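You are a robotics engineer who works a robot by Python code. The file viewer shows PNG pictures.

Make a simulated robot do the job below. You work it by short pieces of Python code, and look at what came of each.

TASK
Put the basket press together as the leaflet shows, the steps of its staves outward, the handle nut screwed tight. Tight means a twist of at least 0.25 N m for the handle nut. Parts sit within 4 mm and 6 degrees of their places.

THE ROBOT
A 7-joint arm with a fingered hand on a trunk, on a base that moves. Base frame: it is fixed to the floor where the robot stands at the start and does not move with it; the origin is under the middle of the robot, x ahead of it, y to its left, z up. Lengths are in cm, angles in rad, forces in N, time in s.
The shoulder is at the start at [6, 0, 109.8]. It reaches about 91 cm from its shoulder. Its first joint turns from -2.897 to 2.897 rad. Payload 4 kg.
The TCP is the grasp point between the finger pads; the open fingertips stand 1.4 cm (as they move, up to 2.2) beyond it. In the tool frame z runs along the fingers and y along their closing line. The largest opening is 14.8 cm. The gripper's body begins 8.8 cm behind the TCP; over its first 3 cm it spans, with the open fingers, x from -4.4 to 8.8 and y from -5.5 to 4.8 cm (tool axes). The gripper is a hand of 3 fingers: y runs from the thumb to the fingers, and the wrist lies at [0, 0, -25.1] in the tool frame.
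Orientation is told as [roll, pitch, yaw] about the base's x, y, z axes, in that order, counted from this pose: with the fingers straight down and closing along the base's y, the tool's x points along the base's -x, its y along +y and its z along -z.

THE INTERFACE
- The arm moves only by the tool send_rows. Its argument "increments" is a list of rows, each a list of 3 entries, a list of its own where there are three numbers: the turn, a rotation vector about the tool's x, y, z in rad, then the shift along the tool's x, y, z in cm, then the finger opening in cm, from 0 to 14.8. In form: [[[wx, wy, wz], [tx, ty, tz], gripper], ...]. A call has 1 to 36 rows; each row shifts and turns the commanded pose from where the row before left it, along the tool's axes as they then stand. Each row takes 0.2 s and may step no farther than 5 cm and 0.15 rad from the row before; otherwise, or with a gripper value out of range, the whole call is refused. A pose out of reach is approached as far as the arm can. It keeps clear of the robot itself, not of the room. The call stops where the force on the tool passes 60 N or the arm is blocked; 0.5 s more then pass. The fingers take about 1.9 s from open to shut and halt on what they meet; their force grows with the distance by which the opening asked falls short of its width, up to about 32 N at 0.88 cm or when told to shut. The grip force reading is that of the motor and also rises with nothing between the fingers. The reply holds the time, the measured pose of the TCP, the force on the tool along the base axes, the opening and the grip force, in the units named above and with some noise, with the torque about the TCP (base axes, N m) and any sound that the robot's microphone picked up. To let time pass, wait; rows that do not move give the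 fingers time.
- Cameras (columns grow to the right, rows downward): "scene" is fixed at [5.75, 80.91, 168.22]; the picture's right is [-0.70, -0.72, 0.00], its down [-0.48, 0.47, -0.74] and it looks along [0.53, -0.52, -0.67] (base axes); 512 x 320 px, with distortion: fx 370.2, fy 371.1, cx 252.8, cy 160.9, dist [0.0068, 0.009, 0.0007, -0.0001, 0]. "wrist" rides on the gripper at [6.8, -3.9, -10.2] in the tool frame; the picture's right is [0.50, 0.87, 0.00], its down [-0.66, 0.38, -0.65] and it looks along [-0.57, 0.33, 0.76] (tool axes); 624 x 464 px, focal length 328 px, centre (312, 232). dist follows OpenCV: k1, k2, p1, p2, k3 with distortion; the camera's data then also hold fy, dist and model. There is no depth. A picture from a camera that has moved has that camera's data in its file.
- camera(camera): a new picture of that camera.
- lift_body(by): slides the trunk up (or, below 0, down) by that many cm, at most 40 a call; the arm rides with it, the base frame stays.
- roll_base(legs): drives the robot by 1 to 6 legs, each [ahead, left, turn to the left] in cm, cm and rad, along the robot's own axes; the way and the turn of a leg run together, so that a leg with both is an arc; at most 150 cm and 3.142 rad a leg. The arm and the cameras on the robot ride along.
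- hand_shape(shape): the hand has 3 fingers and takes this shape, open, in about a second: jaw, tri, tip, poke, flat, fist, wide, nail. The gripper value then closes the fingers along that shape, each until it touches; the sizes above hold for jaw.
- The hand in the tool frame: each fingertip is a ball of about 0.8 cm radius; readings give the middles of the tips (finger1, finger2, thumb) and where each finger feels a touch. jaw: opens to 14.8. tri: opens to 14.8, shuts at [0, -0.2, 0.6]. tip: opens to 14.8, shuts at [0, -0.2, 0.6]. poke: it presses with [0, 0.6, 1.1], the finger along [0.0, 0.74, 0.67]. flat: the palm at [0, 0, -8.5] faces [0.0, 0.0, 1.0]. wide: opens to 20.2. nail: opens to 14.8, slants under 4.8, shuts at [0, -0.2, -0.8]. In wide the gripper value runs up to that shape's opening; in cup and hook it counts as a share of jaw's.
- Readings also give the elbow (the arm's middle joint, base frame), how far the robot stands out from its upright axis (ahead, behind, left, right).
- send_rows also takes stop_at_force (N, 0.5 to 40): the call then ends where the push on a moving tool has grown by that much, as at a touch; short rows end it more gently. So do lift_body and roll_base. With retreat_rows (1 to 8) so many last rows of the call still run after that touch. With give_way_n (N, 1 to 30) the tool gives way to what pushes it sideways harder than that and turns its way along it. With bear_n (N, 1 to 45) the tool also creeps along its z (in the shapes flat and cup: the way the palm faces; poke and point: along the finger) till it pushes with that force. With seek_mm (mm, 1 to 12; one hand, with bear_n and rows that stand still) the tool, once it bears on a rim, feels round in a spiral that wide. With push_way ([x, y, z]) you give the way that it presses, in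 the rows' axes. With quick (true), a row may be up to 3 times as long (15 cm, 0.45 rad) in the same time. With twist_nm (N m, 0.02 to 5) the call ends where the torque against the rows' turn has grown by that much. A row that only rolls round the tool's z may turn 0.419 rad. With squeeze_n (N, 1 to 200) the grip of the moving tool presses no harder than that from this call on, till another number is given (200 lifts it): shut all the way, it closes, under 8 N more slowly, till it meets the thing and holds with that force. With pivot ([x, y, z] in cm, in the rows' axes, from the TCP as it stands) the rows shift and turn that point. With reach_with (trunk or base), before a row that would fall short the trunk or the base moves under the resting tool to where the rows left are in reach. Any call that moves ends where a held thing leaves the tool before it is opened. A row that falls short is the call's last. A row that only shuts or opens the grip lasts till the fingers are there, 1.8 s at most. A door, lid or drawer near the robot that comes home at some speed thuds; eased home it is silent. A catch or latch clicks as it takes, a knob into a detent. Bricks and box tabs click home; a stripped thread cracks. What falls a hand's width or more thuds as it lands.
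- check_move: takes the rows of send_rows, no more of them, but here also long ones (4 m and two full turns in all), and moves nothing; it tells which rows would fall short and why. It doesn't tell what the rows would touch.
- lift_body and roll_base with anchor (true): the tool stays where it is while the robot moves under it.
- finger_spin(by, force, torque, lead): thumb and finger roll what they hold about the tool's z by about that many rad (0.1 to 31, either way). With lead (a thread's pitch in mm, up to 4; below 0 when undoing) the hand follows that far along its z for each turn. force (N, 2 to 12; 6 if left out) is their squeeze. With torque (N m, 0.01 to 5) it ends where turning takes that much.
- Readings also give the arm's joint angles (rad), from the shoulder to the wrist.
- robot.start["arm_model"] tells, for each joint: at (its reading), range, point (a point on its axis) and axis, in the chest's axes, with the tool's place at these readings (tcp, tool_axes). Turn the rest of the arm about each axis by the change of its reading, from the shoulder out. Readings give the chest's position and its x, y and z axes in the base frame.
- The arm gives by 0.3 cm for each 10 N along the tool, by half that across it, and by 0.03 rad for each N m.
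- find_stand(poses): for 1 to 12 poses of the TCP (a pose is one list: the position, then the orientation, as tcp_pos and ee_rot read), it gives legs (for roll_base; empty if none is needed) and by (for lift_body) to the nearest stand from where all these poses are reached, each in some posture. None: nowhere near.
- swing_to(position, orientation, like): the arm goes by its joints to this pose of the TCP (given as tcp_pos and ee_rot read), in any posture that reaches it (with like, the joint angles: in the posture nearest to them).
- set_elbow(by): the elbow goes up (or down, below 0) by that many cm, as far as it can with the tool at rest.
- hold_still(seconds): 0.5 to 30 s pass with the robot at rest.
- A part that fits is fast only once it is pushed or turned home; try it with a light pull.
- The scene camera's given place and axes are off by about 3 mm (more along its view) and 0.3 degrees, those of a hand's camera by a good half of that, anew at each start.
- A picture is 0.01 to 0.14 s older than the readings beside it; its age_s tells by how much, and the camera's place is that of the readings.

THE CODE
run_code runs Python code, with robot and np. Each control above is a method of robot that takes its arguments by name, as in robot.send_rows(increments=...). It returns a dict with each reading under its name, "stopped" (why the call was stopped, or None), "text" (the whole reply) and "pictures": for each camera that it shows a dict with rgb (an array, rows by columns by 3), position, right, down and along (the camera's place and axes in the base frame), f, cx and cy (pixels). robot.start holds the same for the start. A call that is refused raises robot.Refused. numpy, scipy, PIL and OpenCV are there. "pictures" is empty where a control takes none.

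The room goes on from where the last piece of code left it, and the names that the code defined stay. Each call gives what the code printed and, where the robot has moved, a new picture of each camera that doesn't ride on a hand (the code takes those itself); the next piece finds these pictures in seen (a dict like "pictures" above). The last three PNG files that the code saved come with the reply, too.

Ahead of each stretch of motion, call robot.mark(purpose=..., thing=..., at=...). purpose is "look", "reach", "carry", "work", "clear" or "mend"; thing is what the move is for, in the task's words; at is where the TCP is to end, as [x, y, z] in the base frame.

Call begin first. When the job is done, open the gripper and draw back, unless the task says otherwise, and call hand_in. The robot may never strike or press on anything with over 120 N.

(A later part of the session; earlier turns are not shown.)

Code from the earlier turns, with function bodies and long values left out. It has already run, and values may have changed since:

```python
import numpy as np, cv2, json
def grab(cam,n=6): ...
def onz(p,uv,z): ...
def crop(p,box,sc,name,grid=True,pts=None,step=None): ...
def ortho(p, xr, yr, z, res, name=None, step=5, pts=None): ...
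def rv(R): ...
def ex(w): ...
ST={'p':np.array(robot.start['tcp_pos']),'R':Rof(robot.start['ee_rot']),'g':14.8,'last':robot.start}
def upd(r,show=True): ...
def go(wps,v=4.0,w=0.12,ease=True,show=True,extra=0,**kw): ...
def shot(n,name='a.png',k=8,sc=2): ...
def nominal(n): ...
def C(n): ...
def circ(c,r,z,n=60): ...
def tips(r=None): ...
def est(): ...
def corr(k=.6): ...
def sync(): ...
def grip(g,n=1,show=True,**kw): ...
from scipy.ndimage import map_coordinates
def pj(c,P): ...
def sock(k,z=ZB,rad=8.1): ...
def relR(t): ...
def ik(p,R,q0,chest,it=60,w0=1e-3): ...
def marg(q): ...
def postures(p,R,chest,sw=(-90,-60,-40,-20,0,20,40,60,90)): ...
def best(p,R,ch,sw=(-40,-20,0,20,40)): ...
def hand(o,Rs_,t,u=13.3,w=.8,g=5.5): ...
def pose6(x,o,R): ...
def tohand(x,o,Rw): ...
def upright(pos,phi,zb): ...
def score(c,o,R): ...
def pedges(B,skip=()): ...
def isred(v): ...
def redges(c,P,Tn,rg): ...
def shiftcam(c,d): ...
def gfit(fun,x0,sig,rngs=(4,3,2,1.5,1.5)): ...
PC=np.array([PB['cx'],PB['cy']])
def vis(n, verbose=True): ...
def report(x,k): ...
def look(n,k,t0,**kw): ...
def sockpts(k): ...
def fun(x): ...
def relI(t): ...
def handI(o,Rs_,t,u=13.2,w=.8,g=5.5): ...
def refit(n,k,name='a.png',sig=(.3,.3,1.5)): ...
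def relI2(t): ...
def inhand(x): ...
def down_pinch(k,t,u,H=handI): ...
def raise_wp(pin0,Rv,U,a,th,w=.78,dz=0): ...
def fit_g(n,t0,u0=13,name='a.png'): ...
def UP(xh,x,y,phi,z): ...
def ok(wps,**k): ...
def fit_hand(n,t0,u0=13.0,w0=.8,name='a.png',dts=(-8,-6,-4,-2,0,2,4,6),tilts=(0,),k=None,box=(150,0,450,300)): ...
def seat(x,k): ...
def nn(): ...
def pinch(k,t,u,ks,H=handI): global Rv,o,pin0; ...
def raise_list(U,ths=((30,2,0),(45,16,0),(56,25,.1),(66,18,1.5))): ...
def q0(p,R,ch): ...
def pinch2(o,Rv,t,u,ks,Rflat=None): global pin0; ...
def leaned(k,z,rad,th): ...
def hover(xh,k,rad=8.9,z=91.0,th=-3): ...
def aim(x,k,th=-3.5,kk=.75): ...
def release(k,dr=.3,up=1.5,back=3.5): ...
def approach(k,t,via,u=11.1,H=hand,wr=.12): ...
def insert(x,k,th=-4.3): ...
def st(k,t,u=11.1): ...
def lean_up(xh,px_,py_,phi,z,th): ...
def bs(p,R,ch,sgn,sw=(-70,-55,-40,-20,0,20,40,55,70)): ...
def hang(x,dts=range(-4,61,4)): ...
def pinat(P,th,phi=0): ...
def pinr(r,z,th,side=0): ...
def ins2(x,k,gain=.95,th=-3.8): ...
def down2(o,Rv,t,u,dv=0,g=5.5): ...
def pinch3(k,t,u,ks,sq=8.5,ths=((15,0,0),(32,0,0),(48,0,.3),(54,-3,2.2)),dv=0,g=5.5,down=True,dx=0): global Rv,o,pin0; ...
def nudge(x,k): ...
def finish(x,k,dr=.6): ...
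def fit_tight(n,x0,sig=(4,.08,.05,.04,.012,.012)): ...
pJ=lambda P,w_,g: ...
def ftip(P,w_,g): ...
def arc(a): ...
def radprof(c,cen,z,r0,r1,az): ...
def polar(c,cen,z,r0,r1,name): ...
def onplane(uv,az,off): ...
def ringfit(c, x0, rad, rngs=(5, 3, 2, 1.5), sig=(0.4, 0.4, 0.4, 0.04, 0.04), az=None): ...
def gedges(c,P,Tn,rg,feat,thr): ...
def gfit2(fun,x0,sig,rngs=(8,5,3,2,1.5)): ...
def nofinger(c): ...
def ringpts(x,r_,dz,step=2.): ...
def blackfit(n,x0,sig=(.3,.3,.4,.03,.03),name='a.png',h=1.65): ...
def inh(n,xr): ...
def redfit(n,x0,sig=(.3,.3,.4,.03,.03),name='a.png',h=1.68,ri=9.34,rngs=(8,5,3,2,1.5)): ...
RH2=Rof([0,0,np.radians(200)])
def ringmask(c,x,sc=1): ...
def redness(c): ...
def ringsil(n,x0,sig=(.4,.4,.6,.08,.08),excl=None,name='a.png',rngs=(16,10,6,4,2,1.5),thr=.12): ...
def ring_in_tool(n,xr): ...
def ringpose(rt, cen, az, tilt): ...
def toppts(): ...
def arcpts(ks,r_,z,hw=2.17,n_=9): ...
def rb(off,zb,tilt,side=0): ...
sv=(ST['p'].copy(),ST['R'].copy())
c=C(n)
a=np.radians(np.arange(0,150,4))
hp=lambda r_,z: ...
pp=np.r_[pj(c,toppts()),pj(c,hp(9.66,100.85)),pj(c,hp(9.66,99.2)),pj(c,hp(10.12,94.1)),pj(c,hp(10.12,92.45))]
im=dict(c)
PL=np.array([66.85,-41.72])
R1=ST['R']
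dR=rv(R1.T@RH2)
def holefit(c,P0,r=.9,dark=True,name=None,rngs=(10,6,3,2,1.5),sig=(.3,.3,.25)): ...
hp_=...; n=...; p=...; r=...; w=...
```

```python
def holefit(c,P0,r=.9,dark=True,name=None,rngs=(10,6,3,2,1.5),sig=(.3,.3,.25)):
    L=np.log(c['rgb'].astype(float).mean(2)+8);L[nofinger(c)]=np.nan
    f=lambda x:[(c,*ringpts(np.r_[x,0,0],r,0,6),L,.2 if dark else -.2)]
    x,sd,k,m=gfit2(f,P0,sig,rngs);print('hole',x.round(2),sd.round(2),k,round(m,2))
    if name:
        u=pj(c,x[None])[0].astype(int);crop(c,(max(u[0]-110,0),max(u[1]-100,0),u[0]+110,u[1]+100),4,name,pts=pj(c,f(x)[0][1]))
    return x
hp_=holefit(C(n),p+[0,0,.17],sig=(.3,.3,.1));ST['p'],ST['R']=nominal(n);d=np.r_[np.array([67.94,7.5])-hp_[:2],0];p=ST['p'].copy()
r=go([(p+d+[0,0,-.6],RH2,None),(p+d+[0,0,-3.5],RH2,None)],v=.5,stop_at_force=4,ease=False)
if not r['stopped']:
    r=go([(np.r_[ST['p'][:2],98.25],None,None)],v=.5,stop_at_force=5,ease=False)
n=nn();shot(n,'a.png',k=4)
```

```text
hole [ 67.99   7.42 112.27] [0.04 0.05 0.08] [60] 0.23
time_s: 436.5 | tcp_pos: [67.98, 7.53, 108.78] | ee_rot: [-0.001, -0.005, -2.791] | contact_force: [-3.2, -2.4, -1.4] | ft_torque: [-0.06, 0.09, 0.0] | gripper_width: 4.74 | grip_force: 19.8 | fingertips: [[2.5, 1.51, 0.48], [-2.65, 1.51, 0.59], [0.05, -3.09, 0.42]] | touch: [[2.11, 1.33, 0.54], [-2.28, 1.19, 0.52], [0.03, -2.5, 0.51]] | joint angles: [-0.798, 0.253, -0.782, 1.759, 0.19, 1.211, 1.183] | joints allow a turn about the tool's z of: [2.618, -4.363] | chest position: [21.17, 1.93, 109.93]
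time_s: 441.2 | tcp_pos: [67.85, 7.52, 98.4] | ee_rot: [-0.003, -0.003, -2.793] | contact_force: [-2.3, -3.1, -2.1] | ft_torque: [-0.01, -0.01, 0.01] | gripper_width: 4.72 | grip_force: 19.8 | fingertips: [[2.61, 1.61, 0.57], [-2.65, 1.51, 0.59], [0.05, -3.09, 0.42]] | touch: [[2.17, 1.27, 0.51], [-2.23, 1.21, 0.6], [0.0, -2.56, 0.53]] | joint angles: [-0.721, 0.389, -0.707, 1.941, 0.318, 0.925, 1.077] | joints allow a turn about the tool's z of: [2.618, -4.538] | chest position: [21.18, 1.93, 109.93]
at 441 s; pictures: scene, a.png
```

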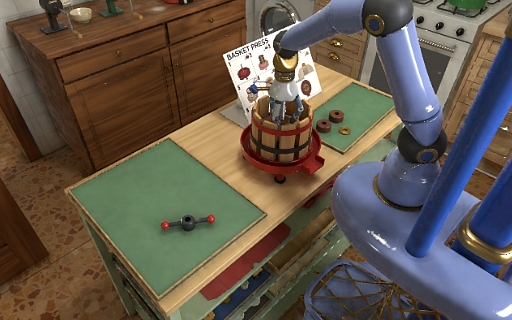

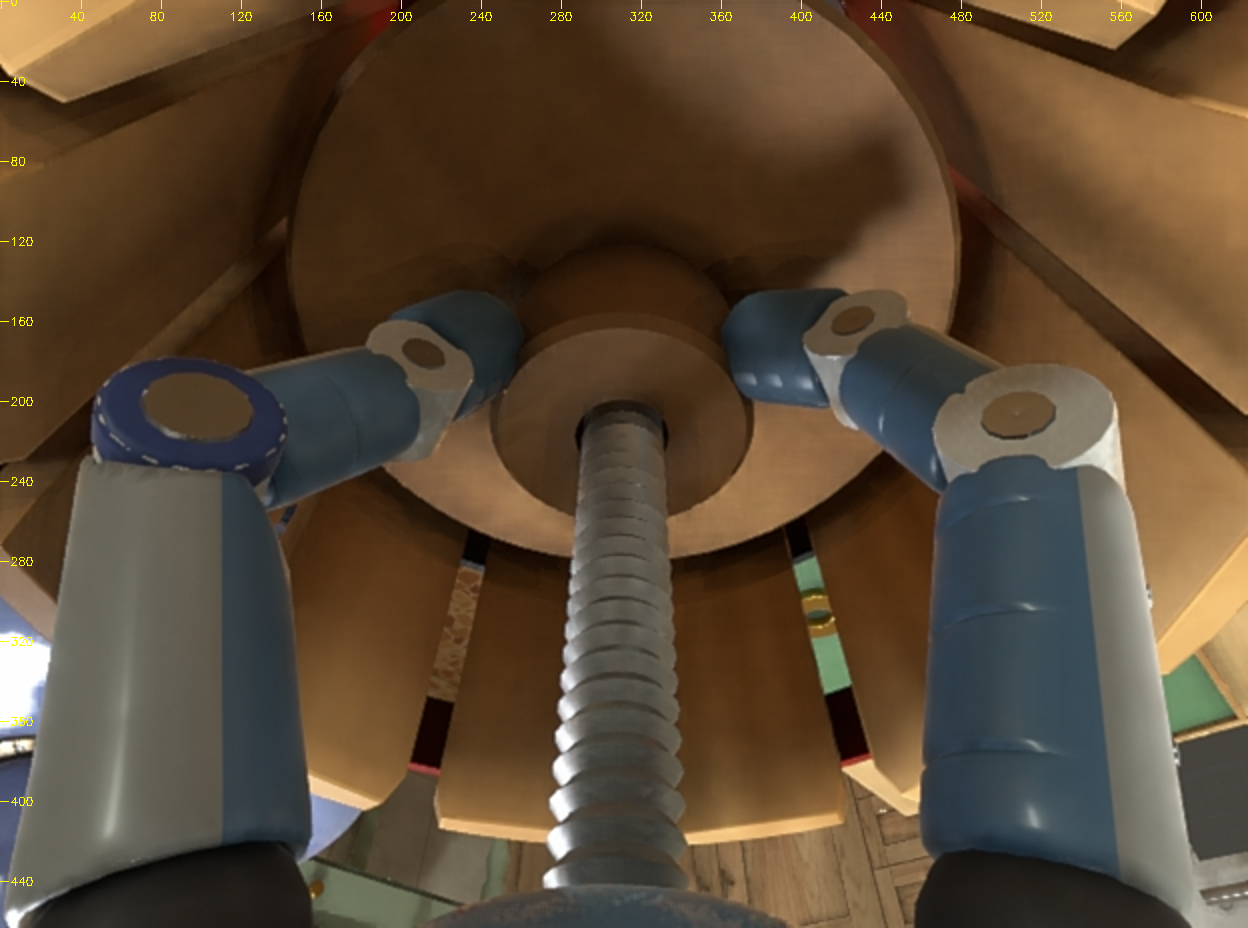

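```python
c=C(n);g_=c['rgb'].astype(float).mean(2);prof=[]
zz=np.arange(99.5,105.5,.01);dv=c['position'][:2]-np.array([67.8,7.38]);dv/=np.linalg.norm(dv)
U=pj(c,np.c_[67.8+.72*dv[0]+0*zz,7.38+.72*dv[1]+0*zz,zz]);k_=U[:,1]<440;v_=map_coordinates(g_,[U[k_,1],U[k_,0]],order=1);v_-=np.convolve(v_,np.ones(61)/61,'same');v_=v_[30:-30]
ps=np.arange(.15,.8,.002);pw=[abs((v_*np.exp(2j*np.pi*zz[k_][30:-30]/q)).sum()) for q in ps];print('pitch',ps[np.argmax(pw)])
robot.mark(purpose='clear',thing='wooden plate',at=[67.8,7.4,109])
sync();p=ST['p'].copy();go([(p+[-.08,-.1,0],None,6.0)],extra=2,show=False)
go([(np.r_[ST['p'][:2],104],None,None),(np.r_[ST['p'][:2],109],None,None)],v=2.6,show=False);corr();nP=nn();shot(nP,'a.png',k=5)
B1=np.array([66.75,-15.55]);robot.mark(purpose='reach',thing='brown block',at=[*B1,85.2])
w=[(np.array([67.6,2,109.5]),RH2,7),(np.array([67,-12,105.5]),RH2,7.4),(np.r_[B1,97],RH2,7.4),(np.r_[B1,89],RH2,7.4)]
if ok(w,v=3.5):
    go(w,v=3.5,extra=1);corr();n=nn();shot(n,'b.png',k=5);hb=holefit(C(n),np.r_[B1,85.54],name='c.png',sig=(.3,.3,.08))
```

```text
pitch 0.39800000000000024
time_s: 446.7 | tcp_pos: [66.49, -15.48, 89.0] | ee_rot: [0.002, -0.005, -2.799] | contact_force: [0.2, 0.2, -0.7] | ft_torque: [0.02, 0.0, -0.03] | gripper_width: 7.39 | grip_force: 0.1 | fingertips: [[3.85, 2.15, 0.63], [-3.89, 2.24, 0.66], [-0.05, -4.55, 0.6]] | joint angles: [-0.129, 0.642, -0.689, 1.943, 0.576, 0.763, 0.337] | joints allow a turn about the tool's z of: [3.142, -4.712] | chest position: [21.12, 1.95, 110.06]
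hole [ 66.65 -15.65  85.52] [0.03 0.04 0.07] [60] 0.2
at 447 s; pictures: scene, a.png, b.png, c.png
```

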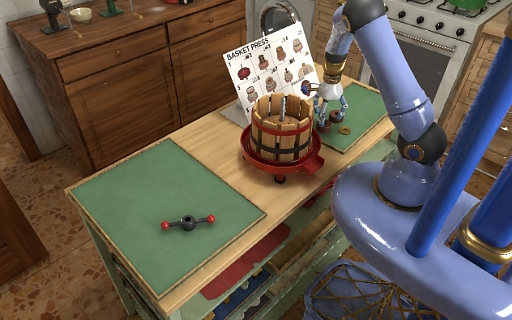

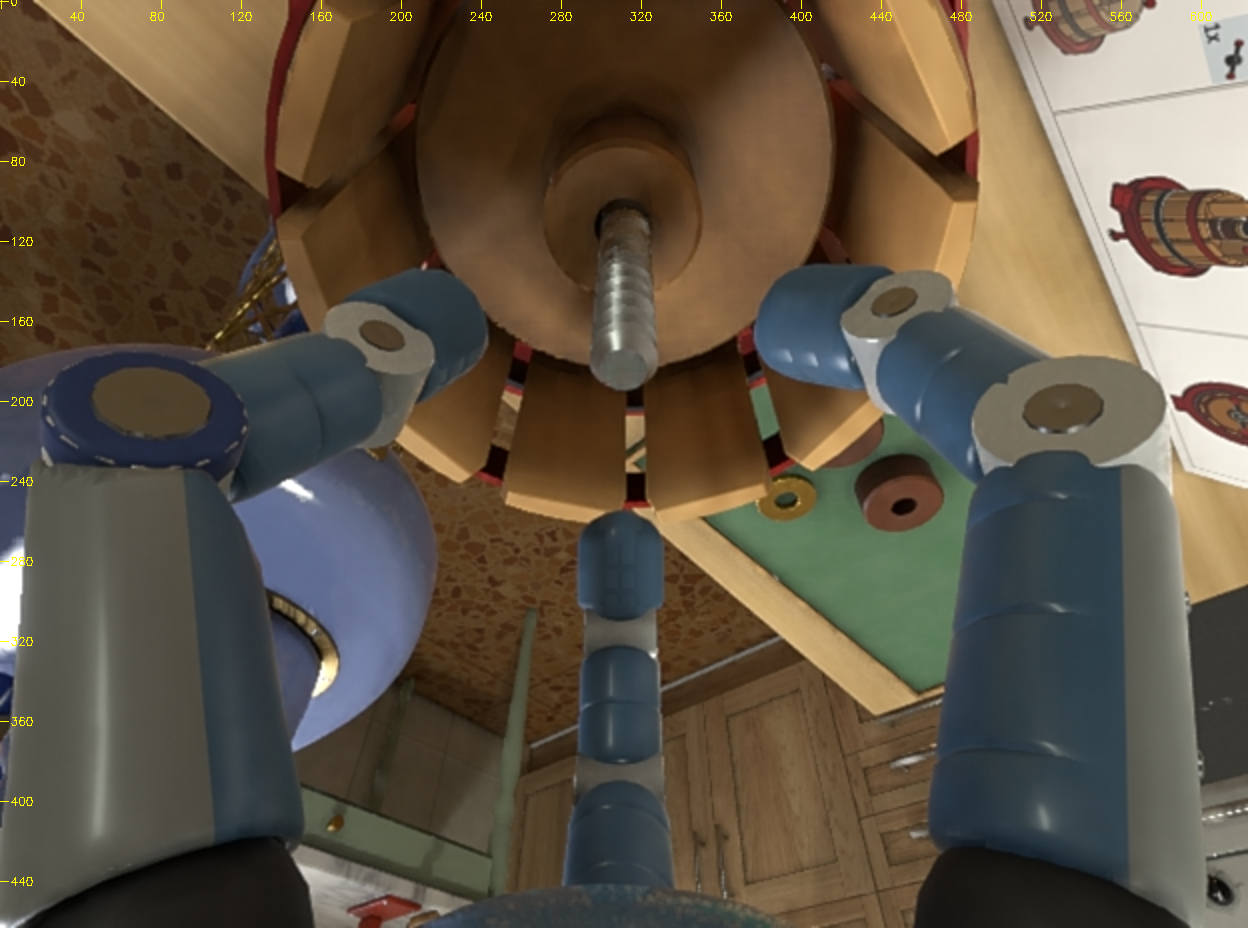

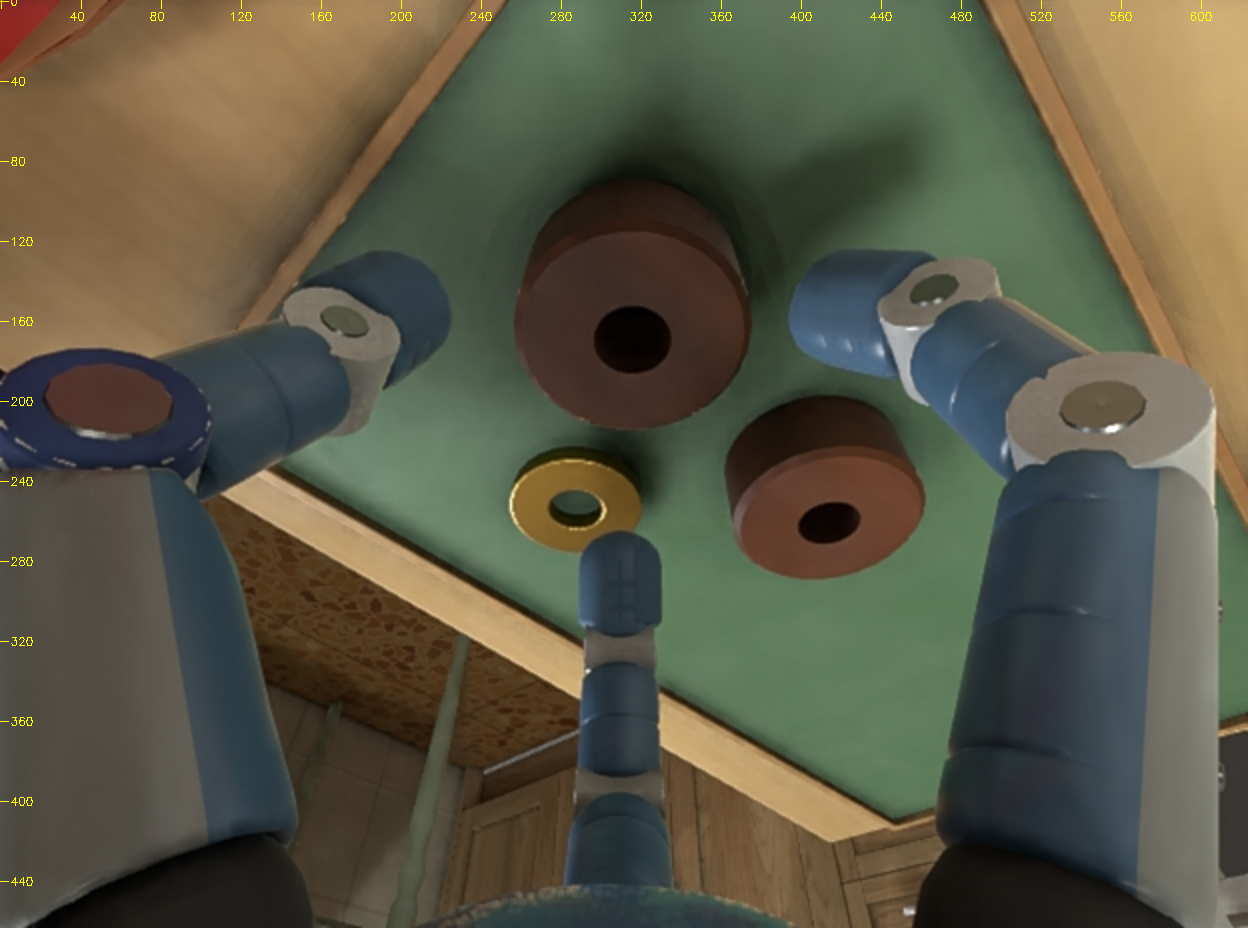

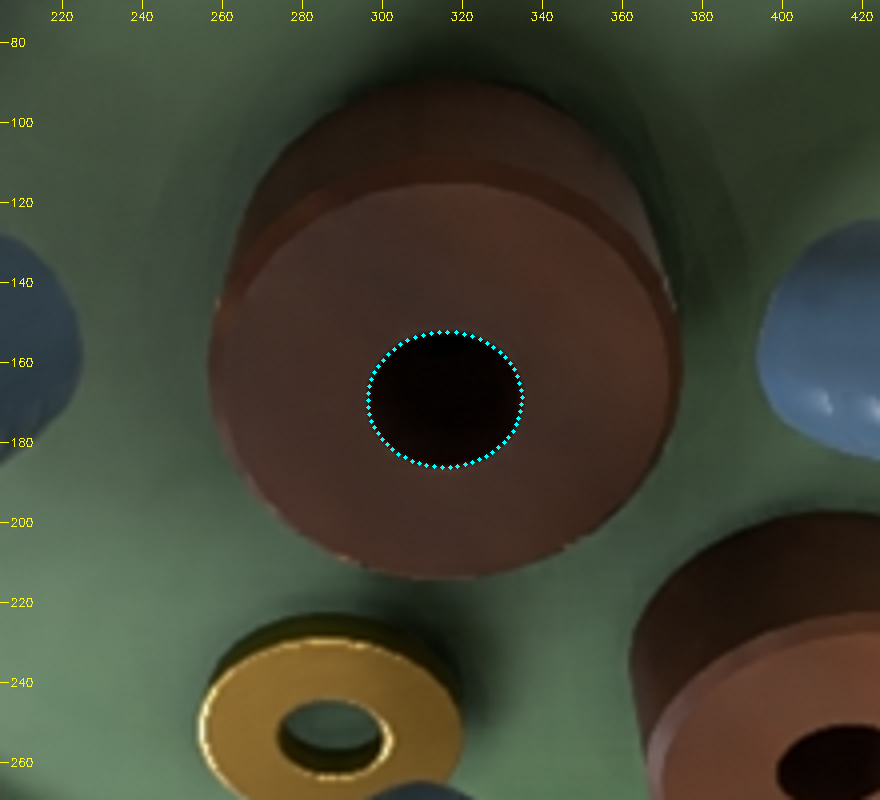

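```python
cP=C(nP);print('spindle top',onz(cP,(311.3,184),106.45).round(2),'boss hole',onz(cP,(311,112),97.83).round(2))
SPT=np.array([67.85,7.42])
def carry_up(zh,via=(-10.,109.6)):
    p=ST['p'].copy();return [(p+[0,0,4],None,None),(np.array([(p[0]*3+SPT[0])/4,min(p[1]+1.5,-12),100.]),None,None),(np.array([67.4,via[0]+3,zh-.5]),None,None),(np.array([67.75,3,zh+1.0]),None,None),(np.r_[SPT,zh],None,None)]
def getblock(hb):
    sync();go([(np.r_[hb[:2],85.1],RH2,6.9)],v=1.6,show=False)
    r=grip(4.3,3,squeeze_n=14)
    if not(r['grip_force']>8 and all(t is not None for t in r['touch'])): return None
    robot.mark(purpose='carry',thing='brown block',at=[*SPT,100.5]);off=85.52-est()[0][2]
    w=carry_up(109.6)
    if ok(w,v=3.6):
        r=go(w,v=3.6,extra=1);n=nn();shot(n,'a.png',k=4);p,R=nominal(n);h=holefit(C(n),p+[0,0,off],sig=(.3,.3,.08));print(p.round(2),off);return n,h
n,h=getblock(hb)
```

```text
spindle top [ 67.88   7.36 106.45] boss hole [67.82  7.44 97.83]
time_s: 449.3 | tcp_pos: [66.66, -15.62, 85.17] | ee_rot: [-0.001, 0.004, -2.792] | contact_force: [0.6, -0.3, -0.1] | mean force: [-0.07, 0.03, 0.08] | ft_torque: [0.01, 0.02, 0.01] | gripper_width: 5.25 | grip_force: 14.2 | fingertips: [[2.78, 1.61, 0.5], [-2.82, 1.6, 0.48], [0.05, -3.3, 0.54]] | touch: [[2.33, 1.34, 0.46], [-2.23, 1.3, 0.48], [0.0, -2.73, 0.44]] | joint angles: [-0.063, 0.716, -0.609, 1.943, 0.644, 0.684, 0.272] | joints allow a turn about the tool's z of: [3.142, -4.712] | chest position: [21.13, 1.97, 110.06]
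time_s: 452.3 | tcp_pos: [67.83, 7.42, 109.63] | ee_rot: [0.001, 0.004, -2.792] | contact_force: [0.8, -0.4, -0.1] | ft_torque: [-0.04, 0.04, 0.01] | gripper_width: 5.22 | grip_force: 13.8 | fingertips: [[2.78, 1.61, 0.5], [-2.82, 1.6, 0.48], [0.05, -3.3, 0.54]] | touch: [[2.44, 1.33, 0.52], [-2.33, 1.26, 0.49], [0.0, -2.64, 0.48]] | joint angles: [-0.785, 0.229, -0.761, 1.756, 0.168, 1.222, 1.203] | joints allow a turn about the tool's z of: [2.618, -4.363] | chest position: [21.12, 1.98, 110.08]
hole [ 67.76   7.38 109.97] [0.04 0.04 0.07] [60] 0.08
[ 67.83   7.46 109.57] 0.37685495847321704
at 452 s; pictures: scene, a.png
```

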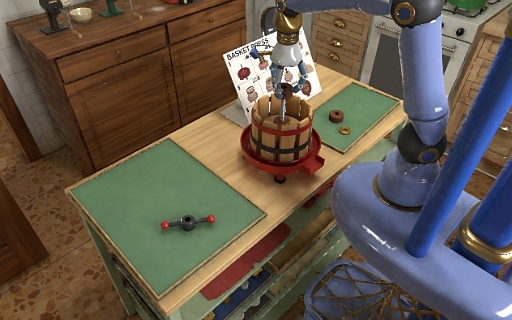

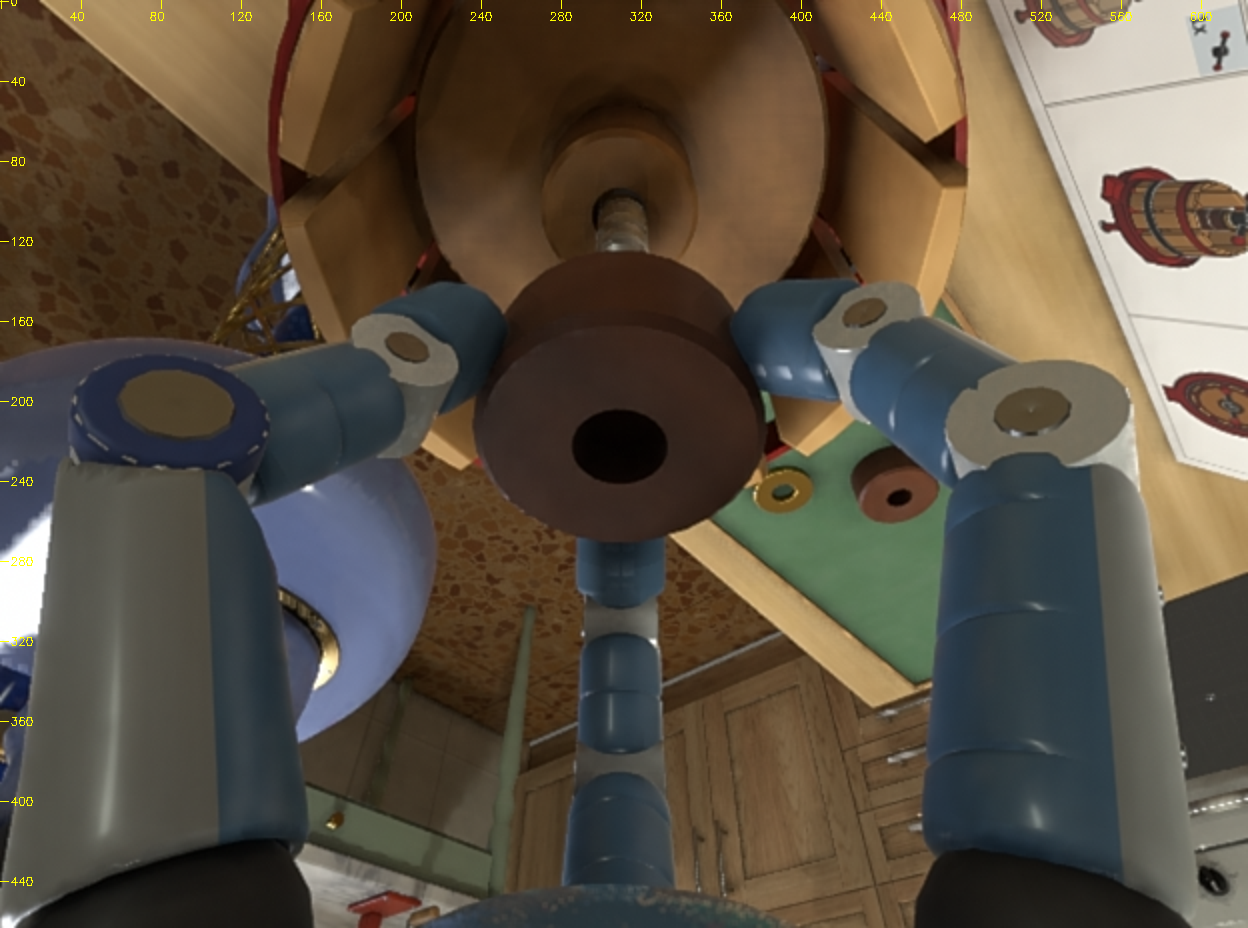

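```python
def thread_on(n,h,zend,F=5):
    ST['p'],ST['R']=nominal(n);p=ST['p'].copy();d=np.r_[SPT-h[:2],0];zt=zend-(h[2]-p[2])
    r=go([(p+d+[0,0,-.5],None,None),(np.r_[(p+d)[:2],zt-.35],None,None)],v=.5,stop_at_force=F,ease=False)
    e=est()[0][2]-zt;print('above seat',round(e,2));return e
def leave(thing,g):
    robot.mark(purpose='clear',thing=thing,at=[*SPT,109]);sync();p=ST['p'].copy()
    go([(p+[0,0,.1],None,g)],extra=2,show=False)
def fetch(thing,P,g,zt,R=None):
    R=RH2 if R is None else R;robot.mark(purpose='reach',thing=thing,at=[*P,85.1]);p=ST['p'].copy();dR=rv(ST['R'].T@R)
    w=[(np.r_[SPT,max(p[2]+2,106)],None,None),(np.r_[SPT+[0,-1.2],109.6],None,None),(np.array([67.3,-5,109.]),ST['R']@ex(dR*.3),g),(np.array([(P[0]*3+67.5)/4,P[1]+2.5,100]),R,g),(np.r_[P,zt],R,g)]
    if ok(w,v=3.5): go(w,v=3.5,extra=1);corr();n=nn();shot(n,None,k=5);return n
e=thread_on(n,h,100.35)
if e<.4:
    leave('brown block',6.6);B2=np.array([67.25,-24.1]);n=fetch('brown block',B2,7.4,89);hb=holefit(C(n),np.r_[B2,85.53],name='c.png',sig=(.3,.3,.08))
```

```text
time_s: 457.0 | tcp_pos: [68.02, 7.41, 100.37] | ee_rot: [-0.001, 0.004, -2.792] | contact_force: [-0.5, 0.3, 0.1] | ft_torque: [0.03, 0.0, -0.02] | gripper_width: 5.26 | grip_force: 14.4 | fingertips: [[2.73, 1.56, 0.52], [-2.82, 1.45, 0.58], [0.05, -3.3, 0.54]] | touch: [[2.38, 1.24, 0.53], [-2.41, 1.34, 0.43], [0.0, -2.8, 0.55]] | joint angles: [-0.756, 0.358, -0.75, 1.918, 0.297, 0.974, 1.089] | joints allow a turn about the tool's z of: [2.618, -4.363] | chest position: [21.12, 1.97, 110.07] | stopped in row 20: the force on the tool changed by as much as was asked; the commanded pose now lies on the row's line, as far along as the tool got
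STOPPED stopped in row 20: the force on the tool changed by as much as was asked; the commanded pose now lies on the row's line, as far along as the tool got
above seat 0.39
time_s: 461.6 | tcp_pos: [67.11, -24.23, 88.83] | ee_rot: [0.001, -0.003, -2.792] | contact_force: [-0.3, -0.6, -0.4] | ft_torque: [0.03, -0.03, 0.02] | gripper_width: 7.32 | grip_force: 0.1 | fingertips: [[3.97, 2.27, 0.58], [-3.95, 2.22, 0.56], [0.04, -4.46, 0.61]] | joint angles: [0.087, 0.745, -0.67, 1.749, 0.586, 0.859, 0.195] | joints allow a turn about the tool's z of: [3.142, -4.363] | chest position: [21.13, 1.96, 110.02]
hole [ 67.15 -24.19  85.51] [0.03 0.04 0.07] [60] 0.22
at 462 s; pictures: scene, c.png
```

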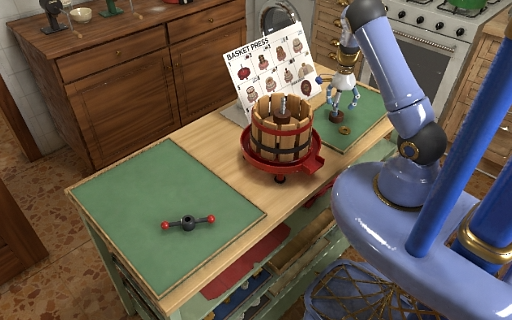

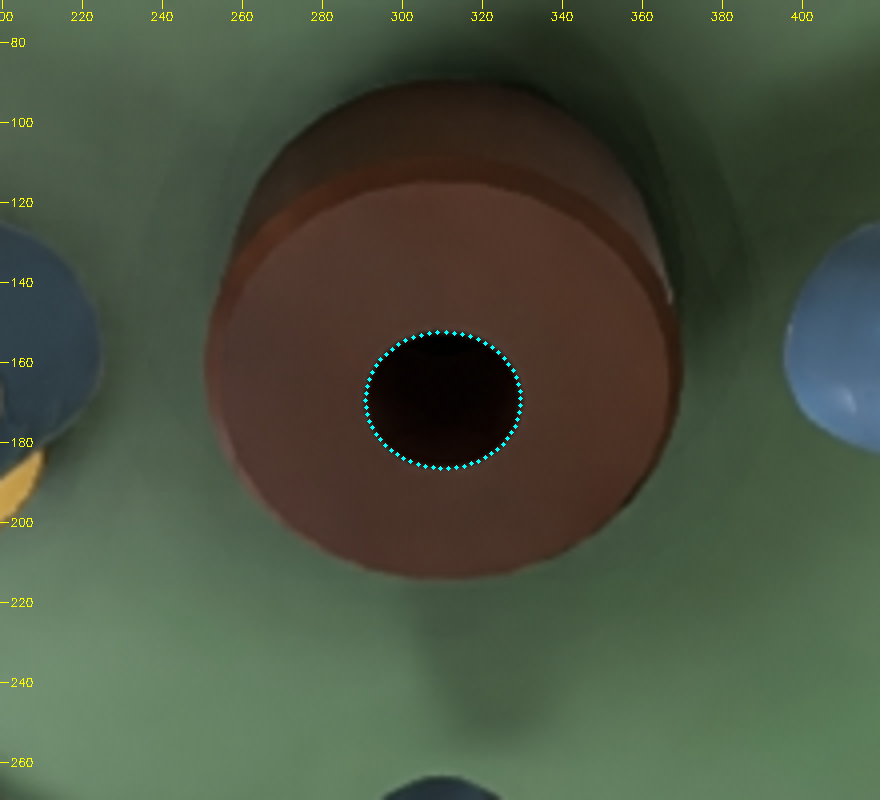

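```python
n,h=getblock(hb);c=C(n)
crop(c,(220,20,400,200),6,'b.png',pts=np.r_[pj(c,circ(SPT,2.75,100.35,40)),pj(c,circ(SPT,2.75,97.9,40))])
```

```text
time_s: 464.2 | tcp_pos: [67.4, -24.16, 85.31] | ee_rot: [0.002, -0.002, -2.792] | contact_force: [-0.2, -0.2, 0.6] | mean force: [-0.09, -0.09, 0.19] | ft_torque: [0.0, -0.01, 0.01] | gripper_width: 5.09 | grip_force: 14.1 | fingertips: [[2.76, 1.61, 0.44], [-2.8, 1.6, 0.48], [-0.01, -3.29, 0.42]] | touch: [[2.29, 1.27, 0.47], [-2.35, 1.4, 0.51], [-0.04, -2.63, 0.52]] | joint angles: [0.108, 0.82, -0.639, 1.752, 0.654, 0.792, 0.15] | joints allow a turn about the tool's z of: [3.142, -4.363] | chest position: [21.13, 1.96, 110.1]
time_s: 467.9 | tcp_pos: [67.96, 7.47, 109.66] | ee_rot: [-0.001, -0.002, -2.792] | contact_force: [-0.2, -0.6, -0.8] | ft_torque: [-0.03, 0.02, 0.03] | gripper_width: 5.06 | grip_force: 14.0 | fingertips: [[2.74, 1.65, 0.57], [-2.8, 1.6, 0.48], [-0.01, -3.29, 0.42]] | touch: [[2.35, 1.32, 0.57], [-2.45, 1.3, 0.52], [0.02, -2.75, 0.56]] | joint angles: [-0.78, 0.234, -0.759, 1.745, 0.169, 1.232, 1.197] | joints allow a turn about the tool's z of: [2.618, -4.363] | chest position: [21.13, 1.98, 110.04]
hole [ 67.78   7.34 109.96] [0.04 0.04 0.07] [60] 0.07
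[ 67.93   7.44 109.64] 0.31192819998554455
at 468 s; pictures: scene, a.png, b.png
```

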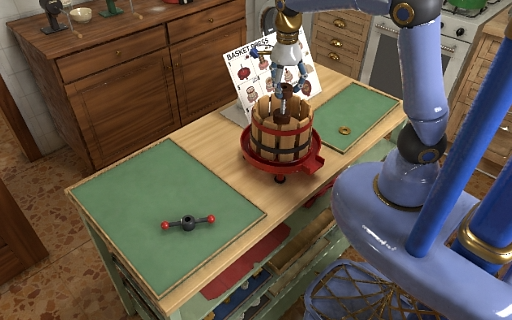

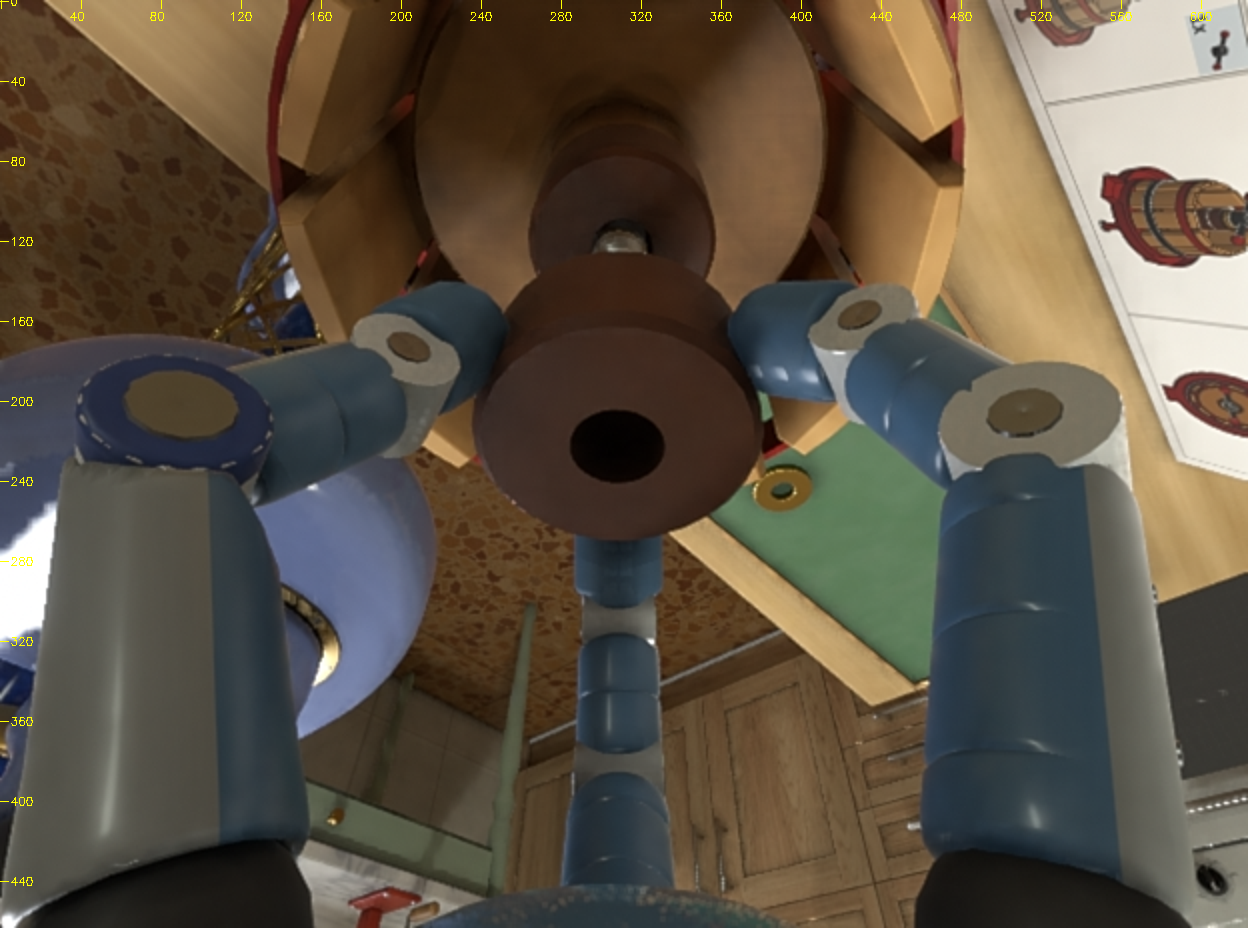

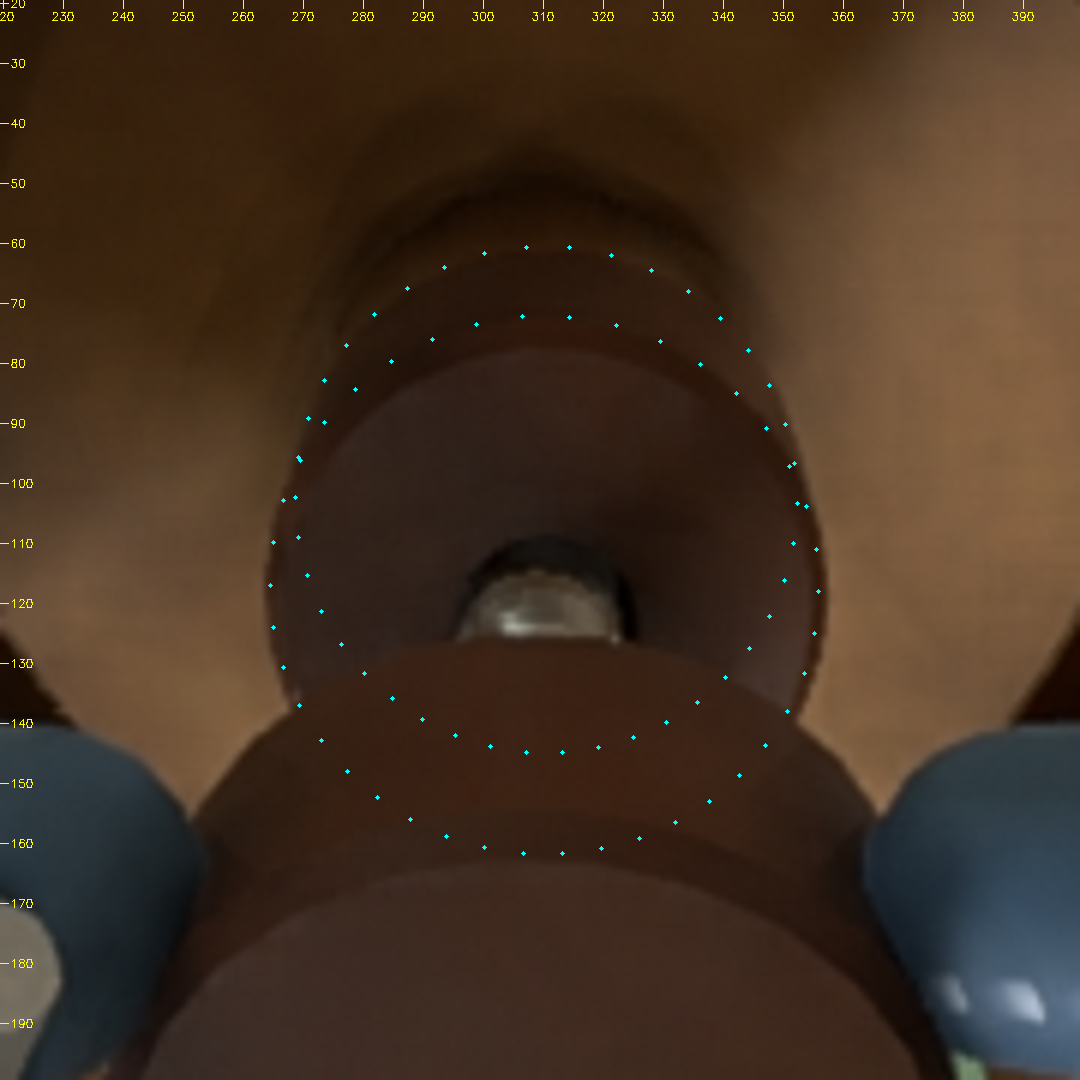

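```python
e=thread_on(n,h,103.0)
if e<.5:
    leave('brown block',6.6);WS=np.array([60.45,-20.1]);robot.mark(purpose='reach',thing='brass washer',at=[*WS,83.9])
    w=[(np.r_[SPT,106],None,None),(np.r_[SPT+[0,-1.2],109.6],None,None),(np.array([66.5,-5,109.]),RH2,None),(np.array([62,-17.5,100]),RH2,None),(np.r_[WS,95],RH2,None)]
    if ok(w,v=3.5):
        go(w,v=3.5,show=False);r=upd(robot.hand_shape(shape='nail'));ST['g']=14.8
        go([(np.r_[WS,87],RH2,5.4)],v=1.3,extra=2);corr();n=nn();shot(n,'a.png',k=6);ortho(C(n),(57.5,63.5),(-23,-17),83.44,150,'b.png',step=1)
```

```text
time_s: 471.4 | tcp_pos: [68.04, 7.52, 103.28] | ee_rot: [-0.001, -0.002, -2.792] | contact_force: [-1.7, -2.4, 0.9] | ft_torque: [-0.01, 0.02, -0.04] | gripper_width: 5.05 | grip_force: 13.9 | fingertips: [[2.73, 1.54, 0.6], [-2.87, 1.65, 0.49], [-0.01, -3.21, 0.47]] | touch: [[2.36, 1.36, 0.6], [-2.46, 1.32, 0.48], [0.04, -2.8, 0.46]] | joint angles: [-0.777, 0.319, -0.768, 1.864, 0.253, 1.059, 1.129] | joints allow a turn about the tool's z of: [2.618, -4.363] | chest position: [21.09, 1.95, 110.04] | stopped in row 15: the force on the tool changed by as much as was asked; the commanded pose now lies on the row's line, as far along as the tool got
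STOPPED stopped in row 15: the force on the tool changed by as much as was asked; the commanded pose now lies on the row's line, as far along as the tool got
above seat 0.52
at 471 s; pictures: scene
```

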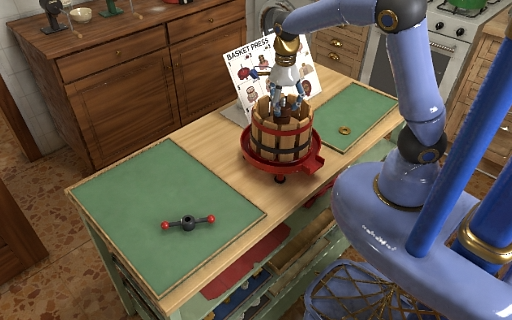

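```python
n=nn();shot(n,None,k=6);c=C(n);h2=nominal(n)[0][2]+.32
im=dict(c);im['rgb']=np.clip((c['rgb']/255.)**.6*255,0,255).astype(np.uint8)
crop(im,(210,50,410,330),4.3,'a.png',pts=np.r_[pj(c,circ(SPT,2.75,100.35,40)),pj(c,circ(SPT,2.75,97.9,40))[:0],pj(c,circ(SPT,.55,106.45,20))])
S=grab('scene',10);crop(S,(260,80,310,130),18,'b.png');print(h2)
```

```text
103.52386296179505
at 471 s; pictures: a.png, b.png
```

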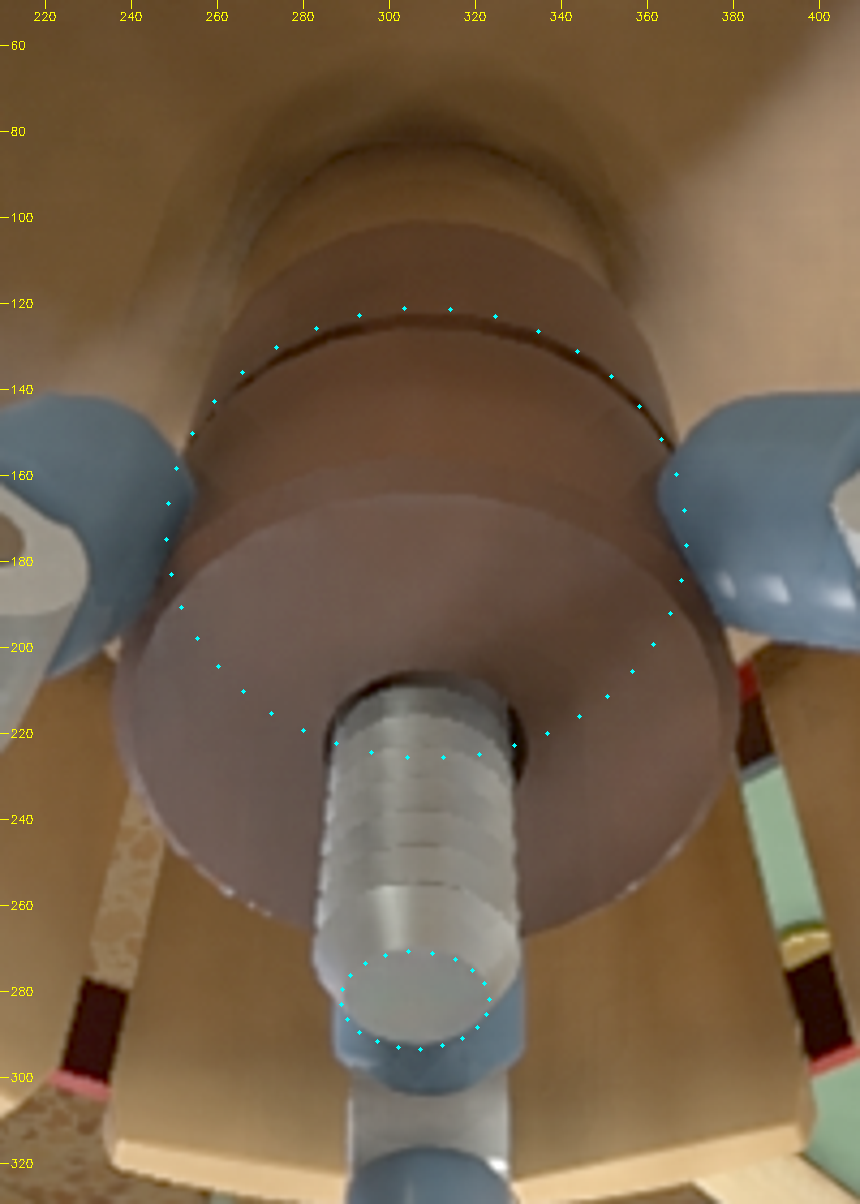

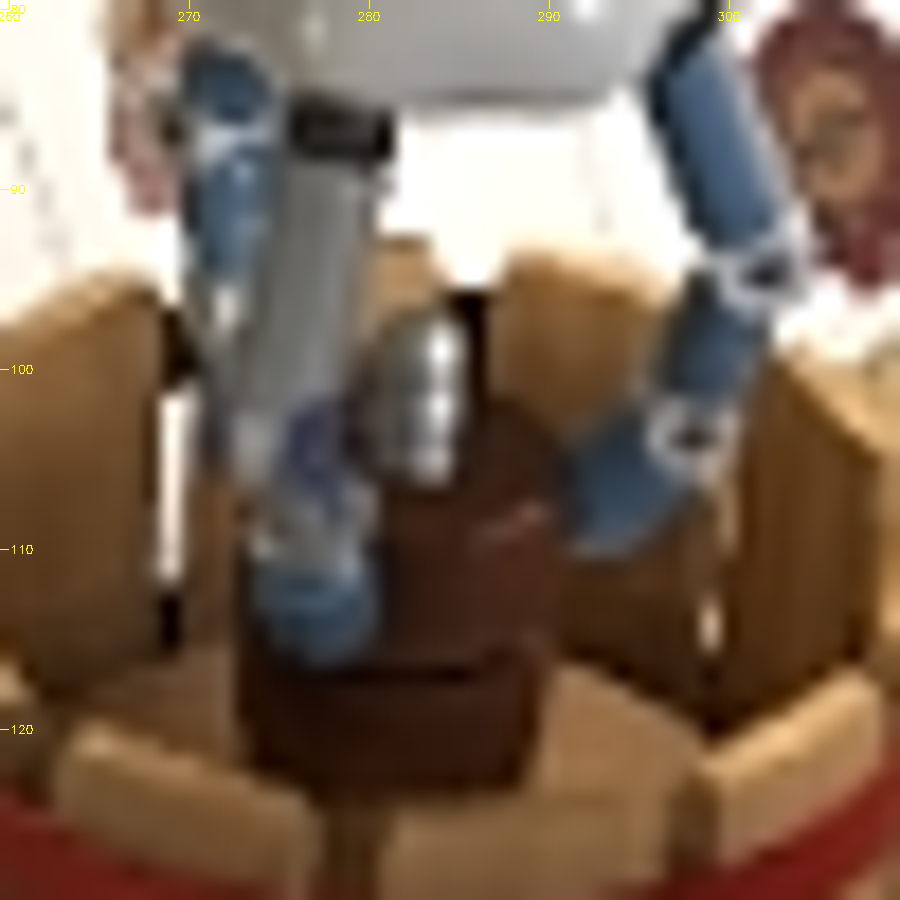

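```python
leave('brown block',6.6);WS=np.array([60.45,-20.1]);robot.mark(purpose='reach',thing='brass washer',at=[*WS,83.9])
w=[(np.r_[SPT,106],None,None),(np.r_[SPT+[0,-1.2],109.6],None,None),(np.array([66.5,-5,109.]),RH2,None),(np.array([62,-17.5,100]),RH2,None),(np.r_[WS,95],RH2,None)]
if ok(w,v=3.5):
    go(w,v=3.5,show=False);r=upd(robot.hand_shape(shape='nail'));ST['g']=14.8
    go([(np.r_[WS,87],RH2,5.4)],v=1.3,extra=2);corr();n=nn();shot(n,'a.png',k=6);ortho(C(n),(57.5,63.5),(-23,-17),83.44,150,'b.png',step=1)
```

```text
time_s: 476.5 | tcp_pos: [60.32, -20.0, 95.14] | ee_rot: [0.0, -0.002, -2.791] | contact_force: [0.2, 0.0, 0.8] | ft_torque: [-0.03, -0.01, -0.01] | gripper_width: 14.1 | grip_force: 0.0 | fingertips: [[6.97, 3.99, 0.6], [-6.97, 4.08, 0.58], [0.01, -8.1, 0.61]] | joint angles: [-0.099, 0.452, -0.824, 2.028, 0.442, 0.846, 0.244] | chest position: [21.12, 1.96, 110.03]
time_s: 479.0 | tcp_pos: [60.52, -20.06, 86.95] | ee_rot: [0.0, -0.002, -2.791] | contact_force: [-0.5, 0.5, 0.2] | mean force: [0.18, 0.12, -0.02] | ft_torque: [-0.03, -0.01, 0.0] | gripper_width: 5.48 | grip_force: 0.0 | fingertips: [[2.79, 1.62, -0.54], [-2.76, 1.6, -0.53], [0.01, -3.52, -0.32]] | joint angles: [0.04, 0.618, -0.658, 2.068, 0.616, 0.658, 0.106] | joints allow a turn about the tool's z of: [3.316, -4.538] | chest position: [21.12, 1.97, 110.03]
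at 479 s; pictures: scene, a.png, b.png
```

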